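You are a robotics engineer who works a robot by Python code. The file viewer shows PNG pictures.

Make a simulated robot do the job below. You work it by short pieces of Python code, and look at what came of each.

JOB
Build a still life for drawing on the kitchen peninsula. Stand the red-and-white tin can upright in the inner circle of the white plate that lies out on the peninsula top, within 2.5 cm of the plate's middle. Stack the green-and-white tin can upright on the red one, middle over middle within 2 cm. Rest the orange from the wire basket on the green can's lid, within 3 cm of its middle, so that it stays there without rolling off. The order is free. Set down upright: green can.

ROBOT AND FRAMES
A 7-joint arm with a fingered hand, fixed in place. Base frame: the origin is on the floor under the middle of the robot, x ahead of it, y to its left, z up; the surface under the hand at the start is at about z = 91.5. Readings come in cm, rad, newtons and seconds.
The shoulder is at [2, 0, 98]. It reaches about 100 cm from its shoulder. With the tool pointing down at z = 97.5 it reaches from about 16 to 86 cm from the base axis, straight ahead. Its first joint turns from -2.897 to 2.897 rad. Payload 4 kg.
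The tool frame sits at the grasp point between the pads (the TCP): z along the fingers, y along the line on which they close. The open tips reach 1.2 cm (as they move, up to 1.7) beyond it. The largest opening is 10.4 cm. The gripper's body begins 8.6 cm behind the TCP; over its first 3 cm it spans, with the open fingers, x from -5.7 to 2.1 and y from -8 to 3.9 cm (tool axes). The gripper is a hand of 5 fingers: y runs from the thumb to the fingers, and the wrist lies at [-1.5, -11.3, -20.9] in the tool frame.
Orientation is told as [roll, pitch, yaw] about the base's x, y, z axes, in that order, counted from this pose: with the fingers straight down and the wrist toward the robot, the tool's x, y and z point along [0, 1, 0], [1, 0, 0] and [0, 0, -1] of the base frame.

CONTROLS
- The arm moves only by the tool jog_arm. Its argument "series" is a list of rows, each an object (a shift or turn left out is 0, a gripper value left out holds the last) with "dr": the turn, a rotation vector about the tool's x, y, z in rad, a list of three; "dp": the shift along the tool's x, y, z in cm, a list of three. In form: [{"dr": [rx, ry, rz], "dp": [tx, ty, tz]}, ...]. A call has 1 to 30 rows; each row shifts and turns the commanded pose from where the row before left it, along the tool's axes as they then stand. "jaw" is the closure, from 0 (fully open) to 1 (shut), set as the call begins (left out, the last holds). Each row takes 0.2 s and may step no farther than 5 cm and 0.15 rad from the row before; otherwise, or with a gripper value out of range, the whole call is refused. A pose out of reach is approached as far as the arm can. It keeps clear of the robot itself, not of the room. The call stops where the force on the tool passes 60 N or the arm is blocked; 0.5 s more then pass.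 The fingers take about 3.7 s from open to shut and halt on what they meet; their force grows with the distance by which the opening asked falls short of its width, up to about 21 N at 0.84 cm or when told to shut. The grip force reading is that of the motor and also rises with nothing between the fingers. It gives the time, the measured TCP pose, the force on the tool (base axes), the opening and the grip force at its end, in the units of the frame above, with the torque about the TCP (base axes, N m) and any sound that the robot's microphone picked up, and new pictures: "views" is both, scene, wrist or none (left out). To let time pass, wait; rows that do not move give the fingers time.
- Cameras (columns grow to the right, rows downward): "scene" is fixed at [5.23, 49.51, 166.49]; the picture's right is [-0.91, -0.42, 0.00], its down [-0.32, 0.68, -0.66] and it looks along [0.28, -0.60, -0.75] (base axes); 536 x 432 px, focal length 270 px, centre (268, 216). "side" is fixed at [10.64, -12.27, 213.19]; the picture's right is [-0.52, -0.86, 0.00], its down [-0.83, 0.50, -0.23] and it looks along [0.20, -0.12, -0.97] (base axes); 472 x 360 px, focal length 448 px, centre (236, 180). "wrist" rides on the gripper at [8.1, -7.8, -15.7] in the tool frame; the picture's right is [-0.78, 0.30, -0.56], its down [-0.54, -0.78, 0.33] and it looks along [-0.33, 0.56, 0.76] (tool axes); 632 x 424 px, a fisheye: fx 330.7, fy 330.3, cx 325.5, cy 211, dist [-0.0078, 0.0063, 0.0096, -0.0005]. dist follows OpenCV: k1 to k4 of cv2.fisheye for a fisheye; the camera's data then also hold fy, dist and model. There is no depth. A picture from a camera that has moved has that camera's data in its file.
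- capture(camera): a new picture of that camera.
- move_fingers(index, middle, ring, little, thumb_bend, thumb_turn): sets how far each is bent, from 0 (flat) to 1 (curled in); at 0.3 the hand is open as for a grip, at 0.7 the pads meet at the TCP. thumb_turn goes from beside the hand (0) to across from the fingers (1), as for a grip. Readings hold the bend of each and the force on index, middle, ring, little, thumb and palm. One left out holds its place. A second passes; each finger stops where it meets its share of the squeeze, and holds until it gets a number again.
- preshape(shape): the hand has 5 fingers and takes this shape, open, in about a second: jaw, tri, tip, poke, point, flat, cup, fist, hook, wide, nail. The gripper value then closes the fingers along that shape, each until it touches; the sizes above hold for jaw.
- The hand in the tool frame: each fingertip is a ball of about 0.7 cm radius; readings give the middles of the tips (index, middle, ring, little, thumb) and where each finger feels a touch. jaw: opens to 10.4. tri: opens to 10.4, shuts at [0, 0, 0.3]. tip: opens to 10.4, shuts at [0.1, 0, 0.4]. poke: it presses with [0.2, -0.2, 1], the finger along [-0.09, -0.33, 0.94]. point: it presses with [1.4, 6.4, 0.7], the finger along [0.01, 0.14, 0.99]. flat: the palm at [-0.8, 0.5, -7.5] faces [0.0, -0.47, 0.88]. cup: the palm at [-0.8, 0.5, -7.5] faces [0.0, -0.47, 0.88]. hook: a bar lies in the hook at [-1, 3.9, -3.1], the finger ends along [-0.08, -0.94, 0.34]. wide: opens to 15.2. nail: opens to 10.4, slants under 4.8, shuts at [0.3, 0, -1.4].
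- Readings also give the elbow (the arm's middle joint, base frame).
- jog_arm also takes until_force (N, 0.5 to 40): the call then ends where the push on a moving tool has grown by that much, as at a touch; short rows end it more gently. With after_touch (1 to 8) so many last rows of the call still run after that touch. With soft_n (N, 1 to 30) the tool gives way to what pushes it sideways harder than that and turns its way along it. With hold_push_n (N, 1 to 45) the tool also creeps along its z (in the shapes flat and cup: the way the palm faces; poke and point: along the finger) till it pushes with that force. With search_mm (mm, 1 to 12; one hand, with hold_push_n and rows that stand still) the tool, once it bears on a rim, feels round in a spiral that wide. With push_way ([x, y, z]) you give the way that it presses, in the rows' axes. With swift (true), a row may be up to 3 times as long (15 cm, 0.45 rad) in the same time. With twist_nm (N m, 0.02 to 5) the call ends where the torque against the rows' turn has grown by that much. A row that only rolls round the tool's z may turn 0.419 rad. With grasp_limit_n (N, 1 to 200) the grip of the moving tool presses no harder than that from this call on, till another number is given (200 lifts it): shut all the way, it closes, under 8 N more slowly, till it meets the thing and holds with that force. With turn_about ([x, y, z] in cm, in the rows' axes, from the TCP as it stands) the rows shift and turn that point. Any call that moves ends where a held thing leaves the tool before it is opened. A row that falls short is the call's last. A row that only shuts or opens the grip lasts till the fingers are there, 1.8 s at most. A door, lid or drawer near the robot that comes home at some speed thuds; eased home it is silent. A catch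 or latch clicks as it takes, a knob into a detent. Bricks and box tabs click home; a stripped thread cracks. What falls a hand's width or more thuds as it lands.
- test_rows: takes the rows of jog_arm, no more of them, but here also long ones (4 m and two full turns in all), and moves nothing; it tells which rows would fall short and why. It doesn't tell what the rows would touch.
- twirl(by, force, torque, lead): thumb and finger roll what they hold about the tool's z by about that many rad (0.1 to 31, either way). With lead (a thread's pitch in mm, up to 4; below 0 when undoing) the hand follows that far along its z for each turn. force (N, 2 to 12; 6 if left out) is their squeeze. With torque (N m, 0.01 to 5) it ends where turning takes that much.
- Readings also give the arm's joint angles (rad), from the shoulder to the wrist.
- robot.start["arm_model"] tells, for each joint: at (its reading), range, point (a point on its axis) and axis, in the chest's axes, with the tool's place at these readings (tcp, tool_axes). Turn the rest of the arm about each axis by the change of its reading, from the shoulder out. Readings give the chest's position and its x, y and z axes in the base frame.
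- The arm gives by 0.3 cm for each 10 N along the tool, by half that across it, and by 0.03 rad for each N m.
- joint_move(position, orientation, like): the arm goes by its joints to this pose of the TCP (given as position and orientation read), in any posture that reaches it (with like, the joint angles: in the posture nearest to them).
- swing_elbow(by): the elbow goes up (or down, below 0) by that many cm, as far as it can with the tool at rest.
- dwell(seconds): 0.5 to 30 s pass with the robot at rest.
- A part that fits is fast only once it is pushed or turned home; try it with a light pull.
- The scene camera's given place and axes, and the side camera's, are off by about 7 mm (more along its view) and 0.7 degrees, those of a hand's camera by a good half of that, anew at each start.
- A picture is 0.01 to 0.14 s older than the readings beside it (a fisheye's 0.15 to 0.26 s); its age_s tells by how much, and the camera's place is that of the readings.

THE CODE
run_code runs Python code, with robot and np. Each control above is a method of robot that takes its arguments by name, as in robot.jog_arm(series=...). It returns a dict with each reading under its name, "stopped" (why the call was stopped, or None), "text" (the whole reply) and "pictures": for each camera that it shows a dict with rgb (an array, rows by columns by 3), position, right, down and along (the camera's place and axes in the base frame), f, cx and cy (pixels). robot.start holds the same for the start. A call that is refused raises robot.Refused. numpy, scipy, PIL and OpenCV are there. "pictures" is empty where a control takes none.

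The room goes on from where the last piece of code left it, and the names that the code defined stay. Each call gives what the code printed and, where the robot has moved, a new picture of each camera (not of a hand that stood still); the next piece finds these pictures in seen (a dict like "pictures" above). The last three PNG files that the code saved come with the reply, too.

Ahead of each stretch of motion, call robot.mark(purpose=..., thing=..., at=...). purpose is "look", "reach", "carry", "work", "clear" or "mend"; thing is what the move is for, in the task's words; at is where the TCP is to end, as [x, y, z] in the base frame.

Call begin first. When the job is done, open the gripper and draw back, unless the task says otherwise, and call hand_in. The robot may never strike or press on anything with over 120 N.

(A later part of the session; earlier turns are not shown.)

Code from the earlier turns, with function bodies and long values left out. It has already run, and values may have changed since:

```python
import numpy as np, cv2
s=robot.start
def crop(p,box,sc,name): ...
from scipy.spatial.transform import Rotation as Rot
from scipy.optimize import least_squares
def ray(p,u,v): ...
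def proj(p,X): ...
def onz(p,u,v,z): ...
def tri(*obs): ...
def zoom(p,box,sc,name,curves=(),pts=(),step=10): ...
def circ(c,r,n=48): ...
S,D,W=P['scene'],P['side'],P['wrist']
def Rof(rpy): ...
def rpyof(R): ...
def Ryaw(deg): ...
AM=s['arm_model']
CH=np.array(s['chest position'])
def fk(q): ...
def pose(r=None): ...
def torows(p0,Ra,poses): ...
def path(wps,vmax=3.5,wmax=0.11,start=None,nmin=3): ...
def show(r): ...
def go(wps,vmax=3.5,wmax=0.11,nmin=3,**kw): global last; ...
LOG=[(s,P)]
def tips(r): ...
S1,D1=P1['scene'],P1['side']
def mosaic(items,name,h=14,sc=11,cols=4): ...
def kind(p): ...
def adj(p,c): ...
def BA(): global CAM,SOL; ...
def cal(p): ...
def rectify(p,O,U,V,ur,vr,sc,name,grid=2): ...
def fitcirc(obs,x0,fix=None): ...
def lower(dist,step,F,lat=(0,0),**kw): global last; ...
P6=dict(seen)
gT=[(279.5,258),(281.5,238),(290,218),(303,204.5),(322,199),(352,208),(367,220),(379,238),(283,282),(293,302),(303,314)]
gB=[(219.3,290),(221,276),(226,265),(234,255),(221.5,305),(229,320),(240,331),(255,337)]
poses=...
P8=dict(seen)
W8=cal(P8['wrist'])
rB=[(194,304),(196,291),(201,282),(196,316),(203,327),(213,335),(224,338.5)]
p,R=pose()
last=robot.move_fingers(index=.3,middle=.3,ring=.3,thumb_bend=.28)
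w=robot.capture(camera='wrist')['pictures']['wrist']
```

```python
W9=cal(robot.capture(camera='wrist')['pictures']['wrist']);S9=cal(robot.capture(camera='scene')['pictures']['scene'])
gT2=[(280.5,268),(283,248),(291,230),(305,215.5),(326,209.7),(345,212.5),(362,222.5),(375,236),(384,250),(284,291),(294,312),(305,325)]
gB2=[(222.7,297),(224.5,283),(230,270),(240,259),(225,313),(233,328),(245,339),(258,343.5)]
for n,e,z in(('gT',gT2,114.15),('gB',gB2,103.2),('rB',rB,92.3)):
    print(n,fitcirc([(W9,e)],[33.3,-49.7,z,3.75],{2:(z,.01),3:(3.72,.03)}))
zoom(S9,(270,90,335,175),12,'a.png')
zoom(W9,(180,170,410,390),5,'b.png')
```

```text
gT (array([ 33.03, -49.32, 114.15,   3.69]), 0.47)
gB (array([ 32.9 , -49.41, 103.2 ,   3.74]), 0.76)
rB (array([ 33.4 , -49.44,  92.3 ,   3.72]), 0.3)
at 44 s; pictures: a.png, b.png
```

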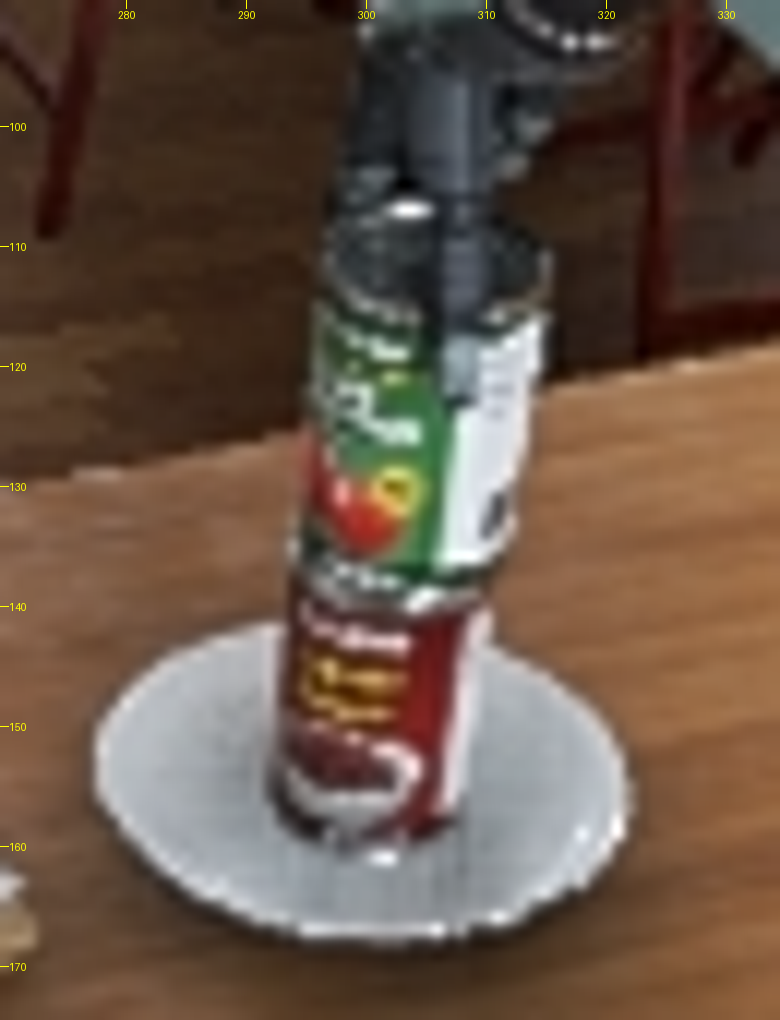

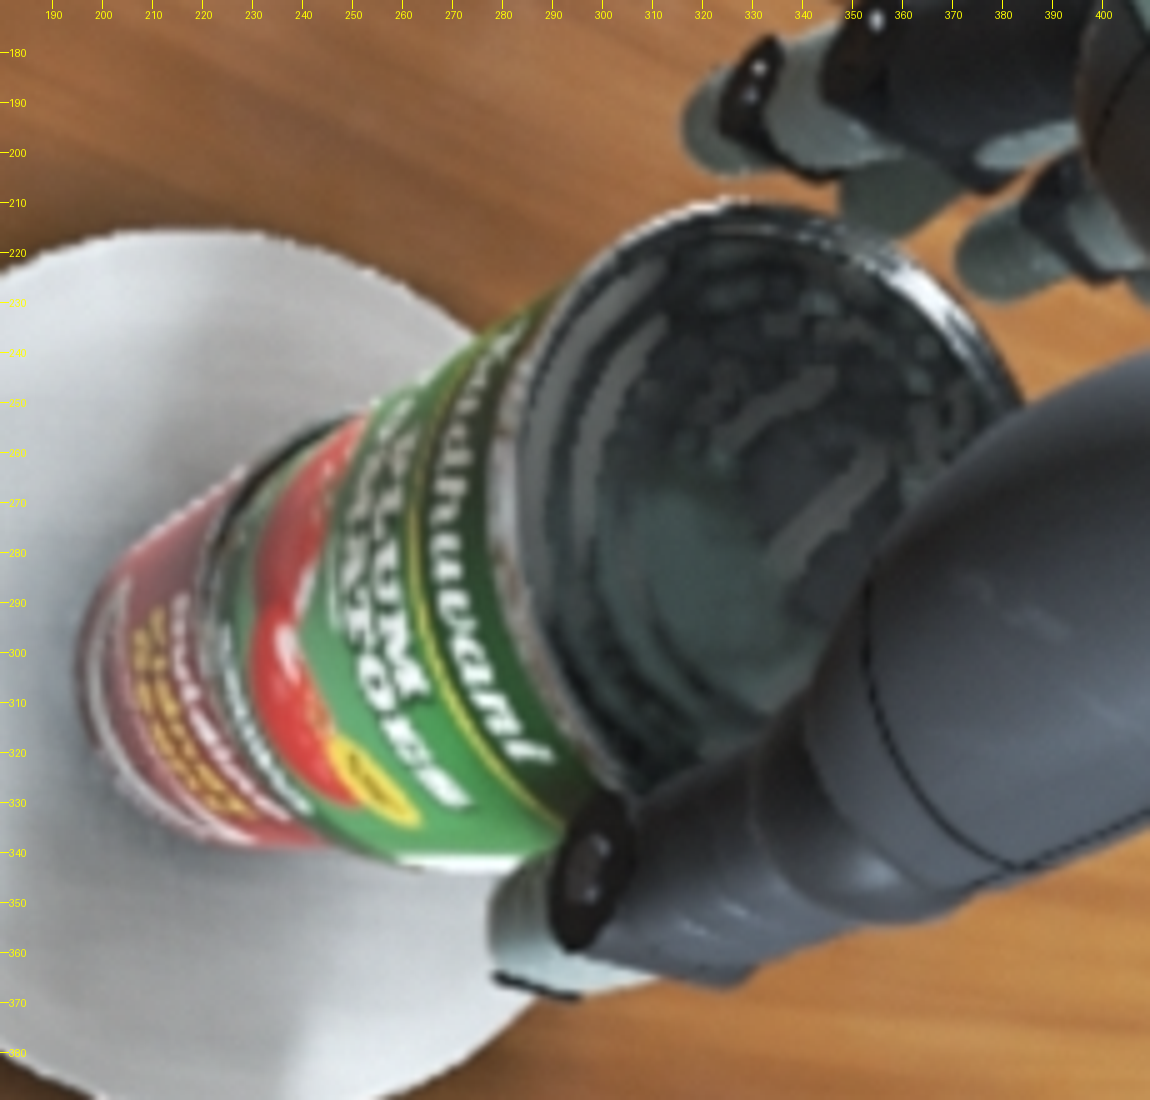

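```python
last=robot.move_fingers(index=.29,thumb_bend=.26);print(last['text'])
cS,cD,cW=cal(S1),cal(D1),cal(W)
rim={'D':(cD,[(38,73.5),(50,74.5),(70,79),(86,82.5),(91.5,88),(88,102),(83,116),(73,146),(69,155),(62,159),(40,155),(20,150),(11,146),(9,140),(14,127),(22,106),(30,84),(33,76.5)]),
'S':(cS,[(118,173),(130,170.5),(145,167.5),(156,166),(160,167.5),(162,180),(164,192),(165.5,201),(162,204.5),(150,207.5),(135,211),(122,214),(115,215),(111.7,211),(111.7,200),(112.3,186),(113,177)]),
'W':(cW,[(196,37.3),(220,38.5),(250,41.5),(280,45.5),(295,49),(301,60),(312,85),(322,107),(323,116),(232,119.7),(215,119.5),(204,114),(198,98),(192,70),(187,48),(189,40)])}
def sdrr(X,x):
    X=np.atleast_2d(X);c,s_=np.cos(x[2]),np.sin(x[2]);u=(X[:,0]-x[0])*c+(X[:,1]-x[1])*s_;v=-(X[:,0]-x[0])*s_+(X[:,1]-x[1])*c
    qx,qy=np.abs(u)-x[3]+x[5],np.abs(v)-x[4]+x[5]
    return np.hypot(np.maximum(qx,0),np.maximum(qy,0))+np.minimum(np.maximum(qx,qy),0)-x[5]
o=least_squares(lambda x:[sdrr(onz(q,u,v,x[6]),x)[0] for q,e in rim.values() for u,v in e],[74,5,-.8,11,8,2,103]);BK=o.x;print(BK.round(2),np.degrees(BK[2]),o.fun.std())
def rr(x,n=8):
    out=[]
    for k,(a,b) in enumerate([(1,1),(-1,1),(-1,-1),(1,-1)]):
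        for t in np.linspace(0,np.pi/2,n)+k*np.pi/2: out.append([a*(x[3]-x[5])+x[5]*np.cos(t),b*(x[4]-x[5])+x[5]*np.sin(t)])
    out=np.array(out+[out[0]]);c,s_=np.cos(x[2]),np.sin(x[2])
    L=np.r_[0,np.cumsum(np.linalg.norm(np.diff(out,axis=0),axis=1))];t=np.linspace(0,L[-1],120);out=np.c_[np.interp(t,L,out[:,0]),np.interp(t,L,out[:,1])]
    return np.c_[x[0]+out[:,0]*c-out[:,1]*s_,x[1]+out[:,0]*s_+out[:,1]*c,np.full(len(out),x[6])]
def fitsph(obs,x0):
    def res(x):
        out=[]
        for q,e in obs:
            for u,v in e:
                o,d=ray(q,u,v);out.append(np.linalg.norm(np.cross(x[:3]-o,d))-x[3])
        return out
    o=least_squares(res,x0);return o.x.round(2),round(float(o.fun.std()),2)
oobs=[(cD,[(52.7,110),(56,101.5),(67,96.3),(77,100),(81.6,110),(62,123),(55.5,118)]),(cS,[(133.3,195),(137,188),(145,185.5),(152,188.5),(155.6,195.5),(154,201),(135.5,201)]),(cW,[(241,104),(245,92),(254,85),(264,83),(272,85)])]
OR,_=fitsph(oobs,[76,3,95,3.8]);print('orange',OR,_)
aobs=[(cD,[(41.5,139),(46,129.5),(57,125.7),(65,128),(58,155.7),(47,151)]),(cS,[(135,213),(138,205),(147,201.5),(155,205.5),(158.3,214),(155,222),(147,225.3),(139,222)]),(cW,[(193.3,108),(203,87),(217,82),(232,88),(239.3,103),(236,117),(214,129),(200,123)])]
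AP,_=fitsph(aobs,[69,9,95,3.8]);print('apple',AP,_)
B2=BK.copy();B2[3]-=1.6;B2[4]-=1.6;B2[6]=91.9
def sil(q,c):
    d=c[:3]-q['position'];D_=np.linalg.norm(d);d/=D_;a=np.cross(d,[0,0,1.]);a/=np.linalg.norm(a);b=np.cross(d,a);t=np.linspace(0,2*np.pi,48)
    k=c[3]/np.sqrt(1-(c[3]/D_)**2)
    return c[:3]+k*(np.outer(np.cos(t),a)+np.outer(np.sin(t),b))
zoom(cS,(100,150,190,245),10,'a.png',curves=[rr(BK),rr(B2),sil(cS,OR),sil(cS,AP)])
zoom(cD,(0,60,115,175),9,'b.png',curves=[rr(BK),rr(B2),sil(cD,OR),sil(cD,AP)])
zoom(cW,(165,25,335,165),6,'c.png',curves=[rr(BK),rr(B2),sil(cW,OR),sil(cW,AP)])
```

```text
t: 44.9
position: [33.75, -49.49, 112.58]
orientation: [0.017, 0.001, -0.962]
ft_force: [-0.8, -0.4, -0.9]
mean force: [-0.06, 0.27, 0.06]
moment: [0.0, 0.03, 0.05]
opening: 10.46
grasp_force: 0.1
shape: fingers
bend: [0.31, 0.3, 0.3, 0.31, 0.28, 0.99]
finger forces: [0.0, 0.0, 0.0, 0.0, 0.0, 0.0]
fingertips: [[0.67, 5.74, 0.26], [-1.18, 5.91, 0.51], [-2.74, 5.87, 0.11], [-4.35, 5.64, -1.88], [-0.42, -6.22, 0.0]]
joint angles: [-1.243, -0.916, -1.326, 1.344, -1.292, 1.353, 0.585]
elbow: [-7.97, -28.4, 121.33]
chest position: [-0.05, 0.0, 97.97]
chest axes: [[1.0, 0.0, 0.0], [0.0, 1.0, 0.0], [0.0, 0.0, 1.0]]
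[ 72.67   6.13  -0.79  10.75   8.2    2.13 103.38] -45.37587247345814 0.13289786081449095
orange [75.78  2.87 95.76  3.82] 0.11
apple [69.5   9.23 95.34  4.02] 0.18
at 45 s; pictures: scene, wrist, side, a.png, b.png, c.png
```

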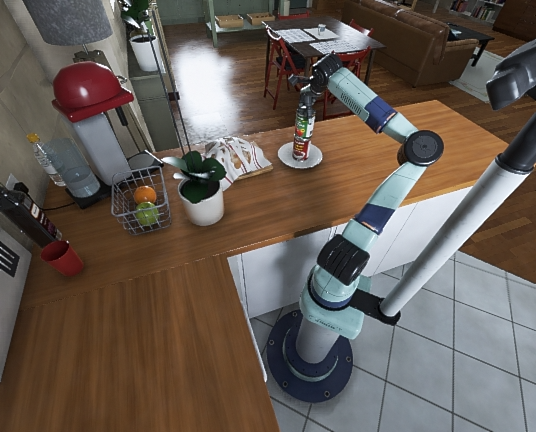

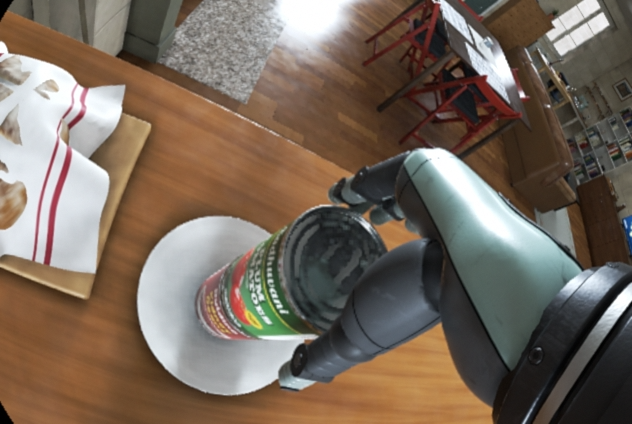

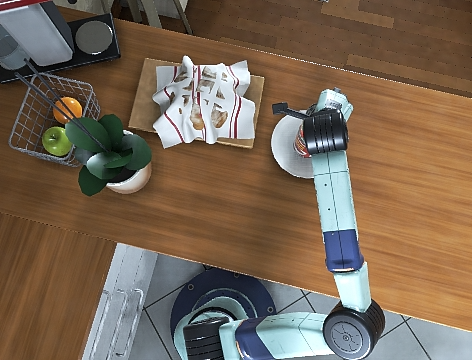

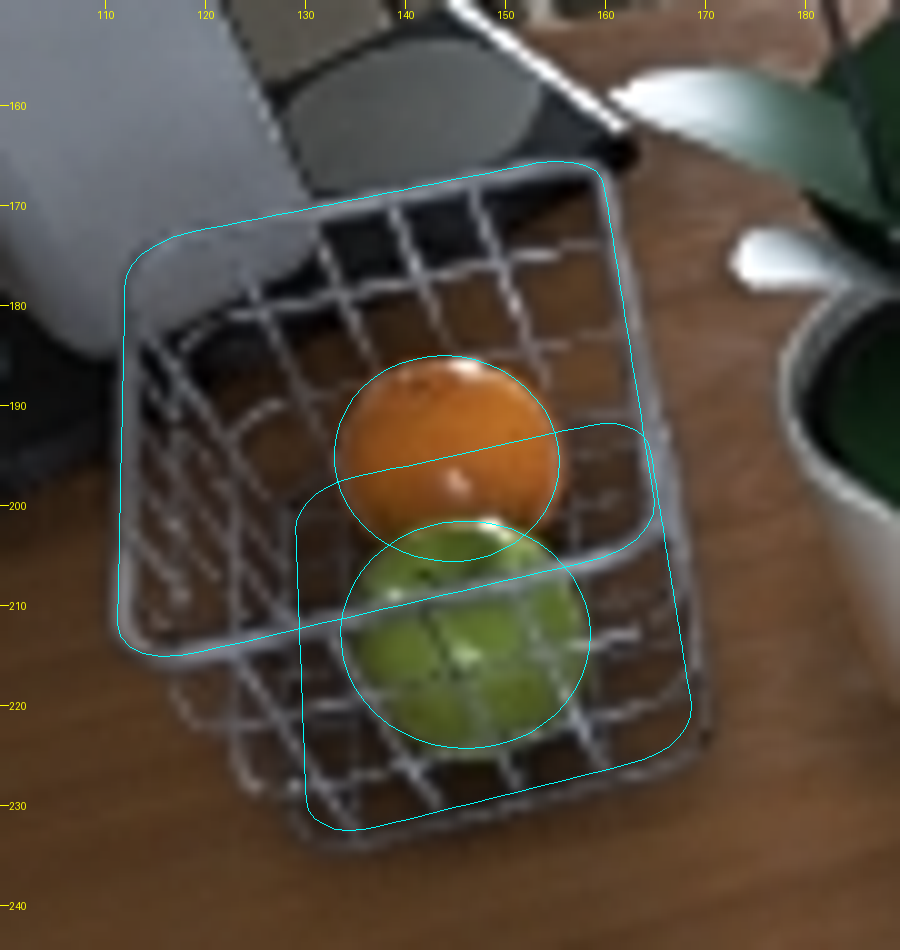

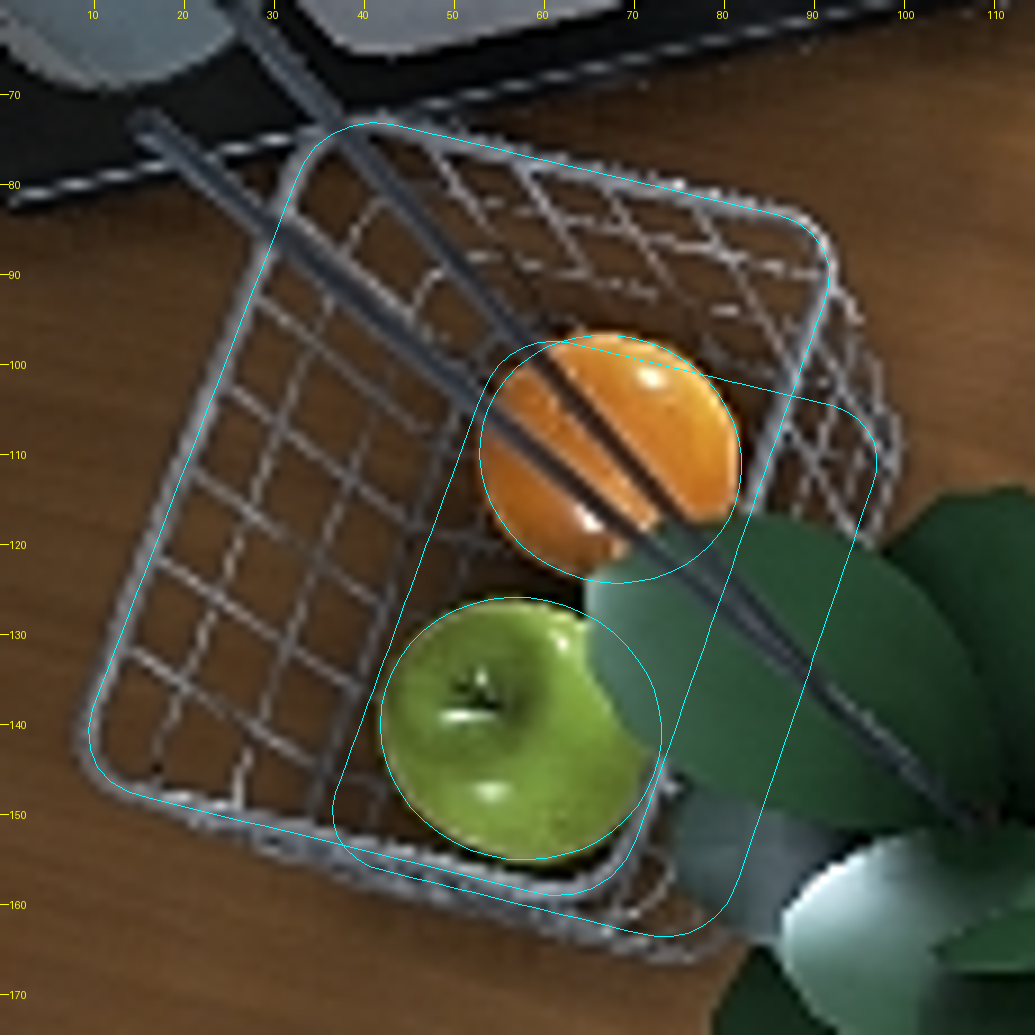

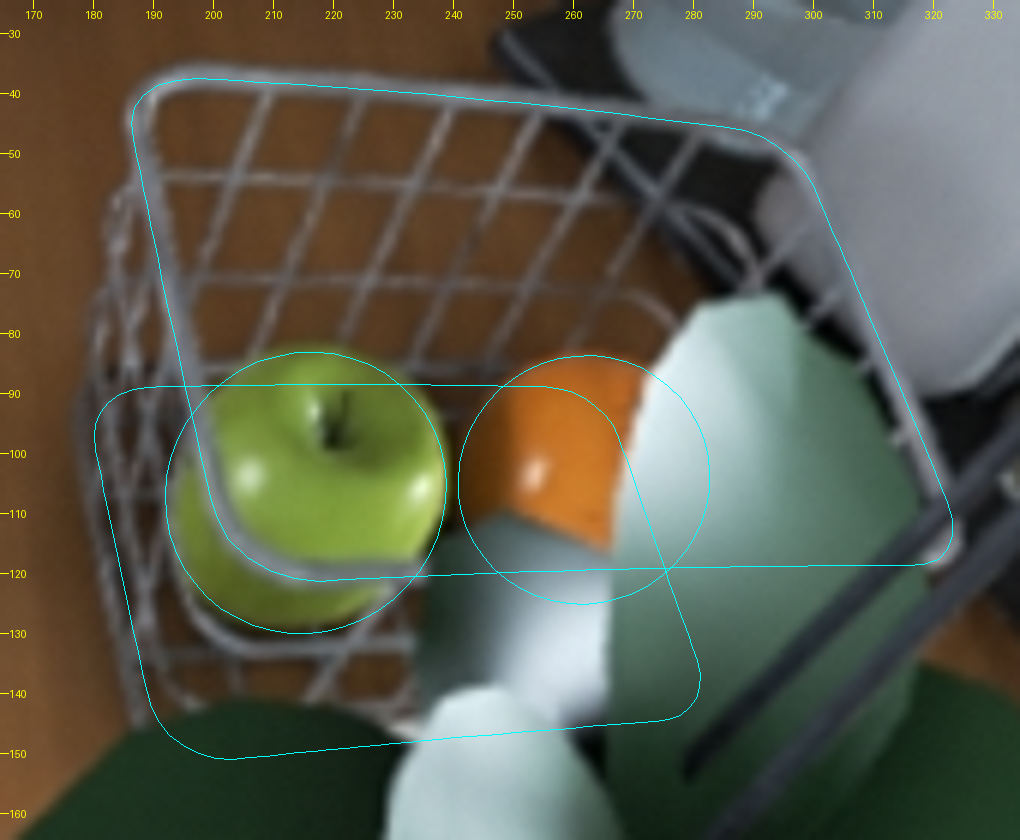

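```python
P10=dict(seen);LOG.append((last,P10))
AX=np.array(AM['axis']);AX/=np.linalg.norm(AX,axis=1)[:,None];PT=np.array(AM['point']);AT=np.array(AM['at']);RG=np.array(AM['range'])
TCP0=np.array(AM['tcp']);RT0=np.array(AM['tool_axes']).T
def rod(a,t):
    K=np.array([[0,-a[2],a[1]],[a[2],0,-a[0]],[-a[1],a[0],0]]);return np.eye(3)+np.sin(t)*K+(1-np.cos(t))*K@K
def fk2(q):
    R=np.eye(3);t=np.zeros(3);pts=[];ax=[]
    for i in range(7):
        pts.append(R@PT[i]+t+CH);ax.append(R@AX[i])
        M=rod(AX[i],q[i]-AT[i]);t=t+R@(PT[i]-M@PT[i]);R=R@M
    return R@TCP0+t+CH,R@RT0,np.array(pts),np.array(ax)
def ikstep(q,p,R,w=np.ones(7),pull=0,qh=None,it=6):
    q=q.copy()
    for k in range(it):
        p0,Ra,pts,ax=fk2(q)
        e=np.r_[(p-p0)/100,Rot.from_matrix(R@Ra.T).as_rotvec()]
        J=np.r_[np.cross(ax,(p0-pts)/100).T,ax.T]
        Ji=(J*w).T@np.linalg.inv((J*w)@J.T+1e-6*np.eye(6))
        dq=Ji@e
        if pull and k==0: dq+=(np.eye(7)-Ji@J)@(pull*(qh-q))
        q+=dq*min(1,.4/max(np.abs(dq).max(),1e-9))
    return q
def sim(q,poses,**kw):
    out=[]
    for p,R in poses: q=ikstep(q,p,R,**kw);out.append(q)
    return np.array(out)
Y=Ryaw
cases=[([-0.705,-0.339,-0.634,1.566,-0.234,1.201,0.045],[([26.93,-24.1,115.8],Y(-45)),([24.5,-27.85,108.8],Y(-52))],3.5,[-0.424,-0.7,-0.784,2.03,-0.878,1.129,0.721]),
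([-0.424,-0.7,-0.784,2.03,-0.878,1.129,0.721],[([23.07,-28.23,104.4],Y(-52)),([22.94,-28.37,100.43],Y(-52))],1.6,[-0.44,-0.764,-0.913,2.232,-1.059,0.981,0.84]),
([-0.44,-0.764,-0.913,2.232,-1.059,0.981,0.84],[([23.2,-28.2,104.4],Y(-52)),([26.4,-26,105.9],Y(-52)),([29.9,-23.83,104.74],Y(-52))],1,[-0.559,-0.581,-0.819,2.108,-0.93,1.044,0.955]),
([-0.553,-0.571,-0.838,2.119,-0.93,1.007,0.953],[([31.2,-31.7,106.3],Y(-52)),([33.3,-45.7,105.8],Y(-52)),([34.02,-49.59,102.76],Y(-52))],2.8,[-1.182,-0.735,-1.691,1.546,-1.031,0.927,0.525]),
([-1.185,-0.74,-1.714,1.573,-1.049,0.895,0.546],[([33.88,-49.52,105.4],Y(-52)),([29.3,-44.2,108.8],Y(-53.5)),([13.8,-26.3,108.3],Y(-59.5)),([11.07,-23.14,105.24],Y(-60))],3.2,[-0.44,-1.237,-0.496,2.285,-1.079,1.641,0.934]),
([-0.422,-1.307,-0.562,2.396,-1.147,1.587,0.958],[([11.6,-24.1,104.5],Y(-60)),([17.8,-31.1,113.5],Y(-58.5)),([27.3,-42.1,117],Y(-56)),([33.62,-49.75,113.56],Y(-55))],2.6,[-1.269,-0.902,-1.328,1.3,-1.29,1.391,0.557])]
for pull,qh in((0,AT),(0.02,AT),(0.02,RG.mean(1))):
    print(pull)
    for q0,w,v,q1 in cases:
        q0=np.array(q0);_,ps=path(w,v,start=fk2(q0)[:2]);print(len(ps),(sim(q0,ps,pull=pull,qh=qh)[-1]-q1).round(3))
```

```text
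0
13 [ 0.253  0.14   0.082 -0.     0.202 -0.138 -0.16 ]
8 [ 0.052  0.043  0.007 -0.005  0.06  -0.048 -0.049]
15 [ 0.002  0.    -0.002  0.001 -0.    -0.01  -0.005]
13 [-0.01   0.017 -0.026 -0.     0.017 -0.017 -0.009]
16 [ 0.447  0.228 -0.015 -0.     0.249 -0.376 -0.262]
19 [ 0.002 -0.042  0.051  0.017 -0.058  0.022  0.014]
0.02
13 [ 0.259  0.143  0.085 -0.     0.207 -0.141 -0.164]
8 [ 0.095  0.078  0.018 -0.005  0.102 -0.085 -0.081]
15 [ 0.105  0.056  0.042  0.001  0.075 -0.07  -0.063]
13 [-0.02   0.057 -0.075 -0.     0.076 -0.05  -0.037]
16 [ 0.493  0.25  -0.01  -0.     0.279 -0.408 -0.294]
19 [ 0.042  0.097 -0.109  0.017  0.137 -0.113 -0.032]
0.02
13 [ 0.428  0.208  0.164 -0.     0.335 -0.202 -0.271]
8 [ 0.205  0.157  0.055 -0.005  0.208 -0.166 -0.165]
15 [ 0.337  0.149  0.168  0.001  0.231 -0.169 -0.188]
13 [-0.05   0.128 -0.173 -0.     0.191 -0.107 -0.098]
16 [ 0.635  0.312  0.011 -0.     0.378 -0.497 -0.398]
19 [ 0.051  0.247 -0.297  0.017  0.36  -0.243 -0.112]
at 45 s; pictures: none, as the robot has not moved
```

```python
zoom(S1,(0,50,180,290),5,'a.png')
zoom(W,(240,0,500,160),5,'b.png')
zoom(S1,(150,135,235,230),11,'c.png',step=5)
```

```text
at 45 s; pictures: a.png, b.png, c.png
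```

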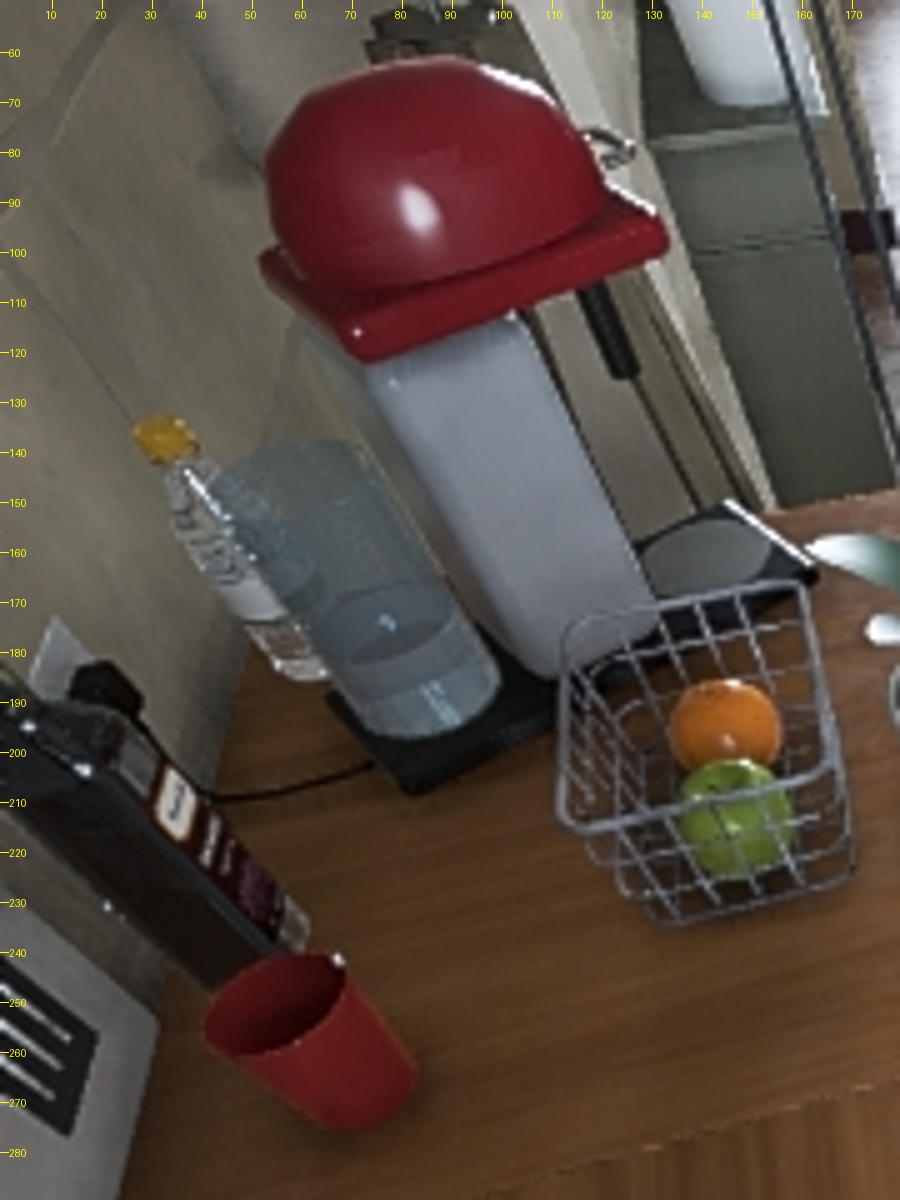

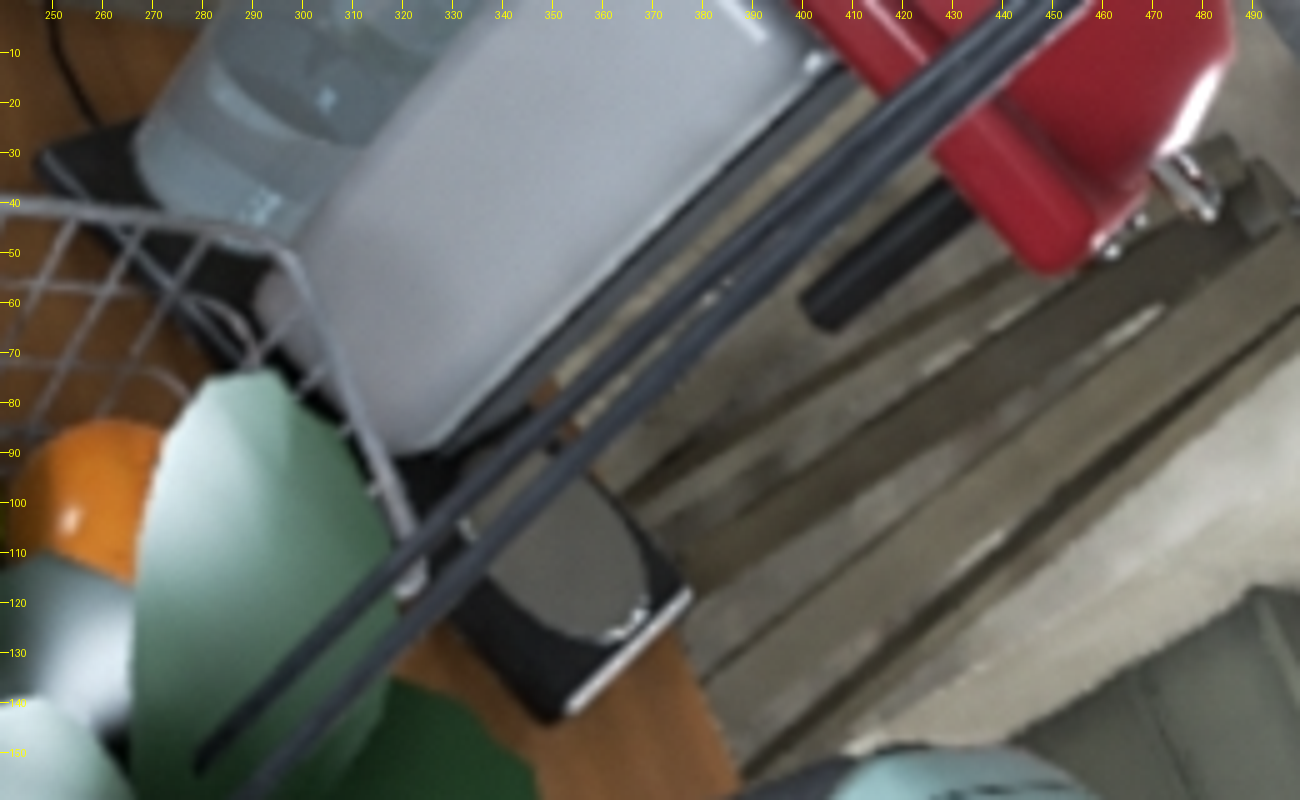

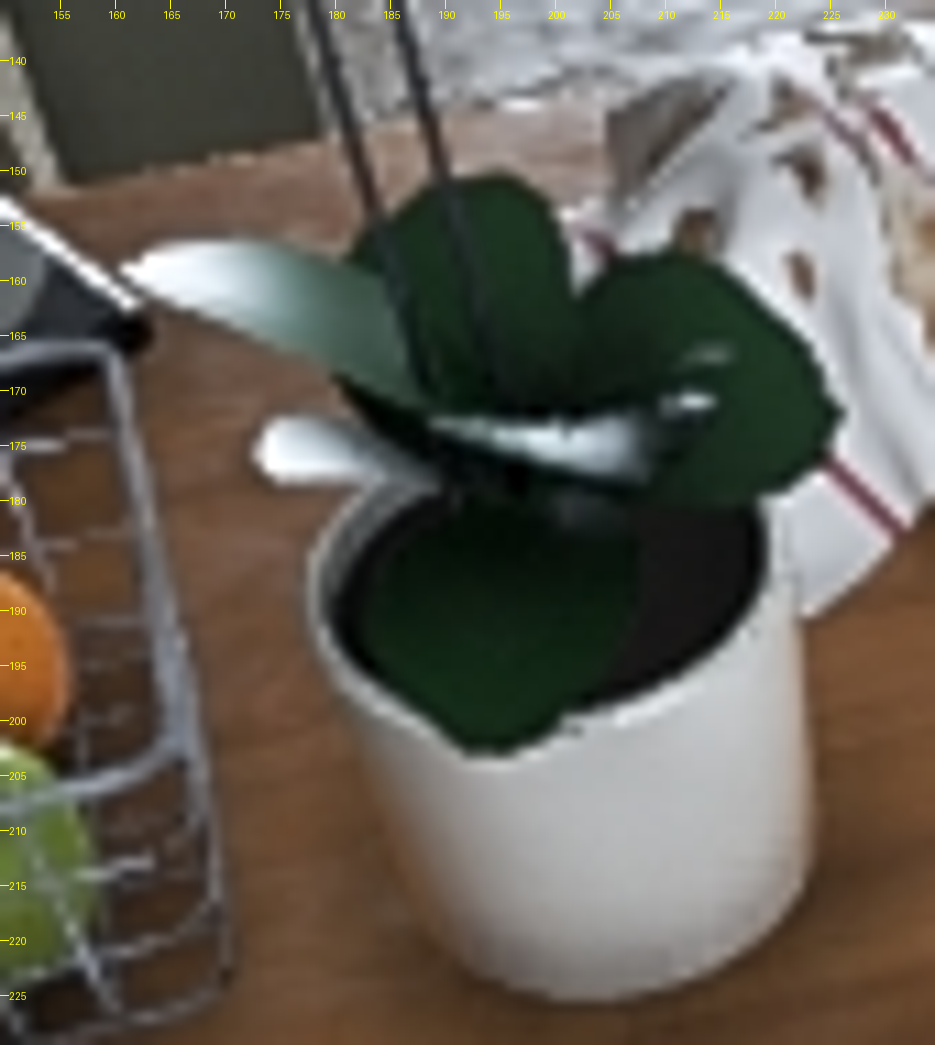

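```python
print('head corner',tri((cS,132,100),(cW,448,53)))
hz=tri((cS,132,100),(cW,448,53))[0][2]
print('head left corner',onz(cS,72,122,hz),'edge in D',onz(cD,0,13,hz),onz(cD,48,1.5,hz))
print('base left corner',tri((cS,82.5,207),(cW,248,31),(cD,0,82)))
print('column',onz(cD,42,65.5,93.6),onz(cD,70,58,93.6))
print('cup',onz(cS,73,266,91.7),onz(cW,133,24,91.7),'top',onz(cS,55,250,103),'bottle',onz(cS,50,240,91.7),onz(cW,195,3,91.7))
print('wall',onz(cS,50,175,91.7),onz(cS,32,248,91.7),onz(cS,31,255,91.7),onz(cS,0,385,91.7))
for a,b in (((152.3,10.5),(25,59)),((147.5,29.5),(16,73)),((152.3,10.5),(16,73)),((147.5,29.5),(25,59))): print('stake top',tri((cS,*a),(cD,*b)))
print('stake base',tri((cS,188,169),(cW,279.5,153)),tri((cS,195.5,172),(cW,275,177)))
print('stake mid',tri((cS,188,169),(cW,275,177)),tri((cS,195.5,172),(cW,279.5,153)))
print('pot rim',fitcirc([(cS,[(177.5,189),(180,198),(187,202),(203,202.5),(213,197.5),(220,189),(181,180)]),(cD,[(107,185),(118,186),(130,181),(139,172),(123,129.5),(132,132.5)]),(cW,[(198,203),(207,227),(228,246),(255,255),(270,254)])],[52,-2,105,7.5]))
polyS=[(160,159),(163,156.5),(171,156),(181,158.5),(188,151),(196,150),(201,156),(202,161),(206,157.5),(213,157.5),(222,164),(226.5,172),(221,179),(211,181),(208,181),(208,190),(201,200),(194,204),(188,200),(182,191),(184,183),(182,178.5),(174,178.5),(172,175),(175,172),(183,173),(179.5,168),(170,164)]
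polyD=[(64,127),(67,122),(80,116),(92,118),(98,120),(103,114.5),(112,113),(120,120),(123,130),(122.5,136),(133,133.5),(144,139),(151.5,152),(150,163),(143,169),(132,170),(124,168),(118,175),(107,179),(105,186),(97,193),(89,196),(80,191),(77.5,178),(81,168),(85,164),(76,160),(74,151),(76,146),(67,139)]
polyW=[(165.5,168),(187,146),(205,140.5),(222,142),(233,148),(233,133),(237,118),(248,109.5),(266,117),(268,100),(272,87),(281,75),(294,73),(308,88),(318,110),(320,125),(318,135),(333,140),(346,153),(349,168),(343,178),(330,188),(319,190),(332,202),(338,215),(334,233),(318,255),(298,266),(280,261),(264,246),(259,222),(245,217),(236,206),(210,206),(188,200),(166,184)]
gx,gy,gz=np.meshgrid(np.arange(38,68,.4),np.arange(-16,14,.4),np.arange(104,126,.4),indexing='ij');V=np.c_[gx.ravel(),gy.ravel(),gz.ravel()]
ok=np.ones(len(V),bool)
for q,pl in((cS,polyS),(cD,polyD),(cW,polyW)):
    m=np.zeros((2000,2600),np.uint8);cv2.fillPoly(m,[(np.array(pl)*4).astype(np.int32)],1);m=cv2.dilate(m,np.ones((7,7),np.uint8))
    uv=(proj(q,V)*4).astype(int);uv=np.clip(uv,0,[2599,1999]);ok&=m[uv[:,1],uv[:,0]]>0
LEAF=V[ok];print(len(LEAF),LEAF.min(0),LEAF.max(0))
print('   ',' '.join(f'{y:3d}' for y in range(10,-14,-2)))
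for x in range(64,40,-2):
    print(x,' ',' '.join((f'{LEAF[m_,2].max():3.0f}' if (m_:=(np.abs(LEAF[:,0]-x)<1)&(np.abs(LEAF[:,1]-y)<1)).any() else '  .') for y in range(10,-14,-2)))
```

```text
head corner (array([ 86.38, -15.54, 122.09]), [0.24, 0.24])
head left corner [ 92.20444194   4.20861195 122.09      ] edge in D [ 90.7507973    2.03060467 122.09      ] [ 87.73525674  -8.70415419 122.09      ]
base left corner (array([94.94, 15.77, 93.38]), [0.35, 0.09, 0.27])
column [93.49601776  3.21653661 93.6       ] [91.40472154 -4.85807824 93.6       ]
cup [78.23009341 34.55700677 91.7       ] [78.64140022 35.31737729 91.7       ] top [ 76.04376517  35.27834318 103.        ] bottle [93.7512748  30.65988958 91.7       ] [95.26136779 30.80506878 91.7       ]
wall [123.84616823   7.51477727  91.7       ] [96.17058537 35.40553545 91.7       ] [93.91184666 37.37061677 91.7       ] [66.55942728 64.69013157 91.7       ]
stake top (array([ 54.71,  -2.76, 152.79]), [0.09, 0.09])
stake top (array([ 55.08,  -0.23, 150.08]), [0.25, 0.25])
stake top (array([ 52.89,  -0.79, 153.35]), [0.14, 0.14])
stake top (array([ 57.1 ,  -2.28, 149.36]), [0.2, 0.2])
stake base (array([ 55.24,  -1.67, 111.97]), [0.1, 0.1]) (array([ 53.35,  -2.72, 110.6 ]), [0.16, 0.16])
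stake mid (array([ 54.81,  -2.58, 110.61]), [1.38, 1.38]) (array([ 53.18,  -1.47, 112.65]), [1.05, 1.05])
pot rim (array([ 53.78,  -2.86, 103.84,   7.49]), 0.54)
45397 [ 40.8 -11.6 104. ] [ 65.6   7.6 124.8]
     10   8   6   4   2   0  -2  -4  -6  -8 -10 -12
64     .   .   .   .   . 114 114 110 108 108   .   .
62     .   .   .   . 117 117 116 114 112 112   .   .
60     .   .   . 117 118 118 116 114 114 114   .   .
58     .   .   . 118 119 118 116 116 116 115 114   .
56     .   .   . 119 120 118 118 118 117 116 108   .
54     .   . 110 117 120 120 120 119 118 116 112 108
52     .   . 112 119 122 122 121 120 117 114 113 111
50     . 110 115 120 124 122 121 119 116 115 113 111
48     . 111 117 123 124 123 120 118 117 115 112 110
46     .   . 120 125 124 122 120 119 117 114 111   .
44     .   . 122 125 124 122 120 118 116 112   .   .
42     .   .   . 125 124 122   .   .   .   .   .   .
at 45 s; pictures: none, as the robot has not moved
```

```python
def toolcam(pic,r):
    q=cal(pic);p,R=pose(r);q=dict(q);q['position']=R.T@(q['position']-p)
    for k in('right','down','along'): q[k]=R.T@q[k]
    return q
tW=toolcam(W,s);tS=toolcam(S,s);tD=toolcam(D,s)
def onx(q,u,v,x):
    o,d=ray(q,u,v);return (o+d*(x-o[0])/d[0]).round(2)
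print('open DIP',onx(tW,342,181,1.5),'PIP',onx(tW,361,173,2.0))
print('b.59 DIP',onx(tW,325,214,1.55),'PIP',onx(tW,351,190,2.0))
print('thumb IP',onx(tW,295,352,0.9))
p0,Ra=pose(s)
rectify(cal(S),p0+Ra[:,0]*1.0,Ra[:,1],Ra[:,2],(-12,10),(-19,4),45,'a.png',grid=1)
rectify(cal(W),p0+Ra[:,0]*1.0,Ra[:,1],Ra[:,2],(-12,12),(-17,6),42,'b.png',grid=1)
r6=LOG[[i for i,l in enumerate(LOG) if l[1] is P6][0]][0];p6,R6=pose(r6)
rectify(cal(P6['side']),p6-R6[:,2]*6,-R6[:,0],-R6[:,1],(-14,10),(-10,18),36,'c.png',grid=1)
print(toolcam(P6['side'],r6)['position'],tS['position'],tD['position'])
r1=LOG[1][0];tD1=toolcam(D1,r1)
print('cam body',tri((tS,241,105),(tD,85.5,224.5),(tD1,209.5,209)))
```

```text
open DIP [ 1.5   5.12 -1.57] PIP [ 2.    3.68 -4.52]
b.59 DIP [ 1.55  2.76 -1.  ] PIP [ 2.    2.74 -4.04]
thumb IP [ 0.9  -5.33 -1.79]
[   4.85807464   -9.51733581 -108.3888739 ] [ 54.59979644 -35.70275182 -43.714446  ] [ -7.20908745 -29.84788613 -90.27774352]
cam body (array([  8.59,  -8.78, -17.24]), [0.03, 0.09, 0.07])
at 45 s; pictures: a.png, b.png, c.png
```

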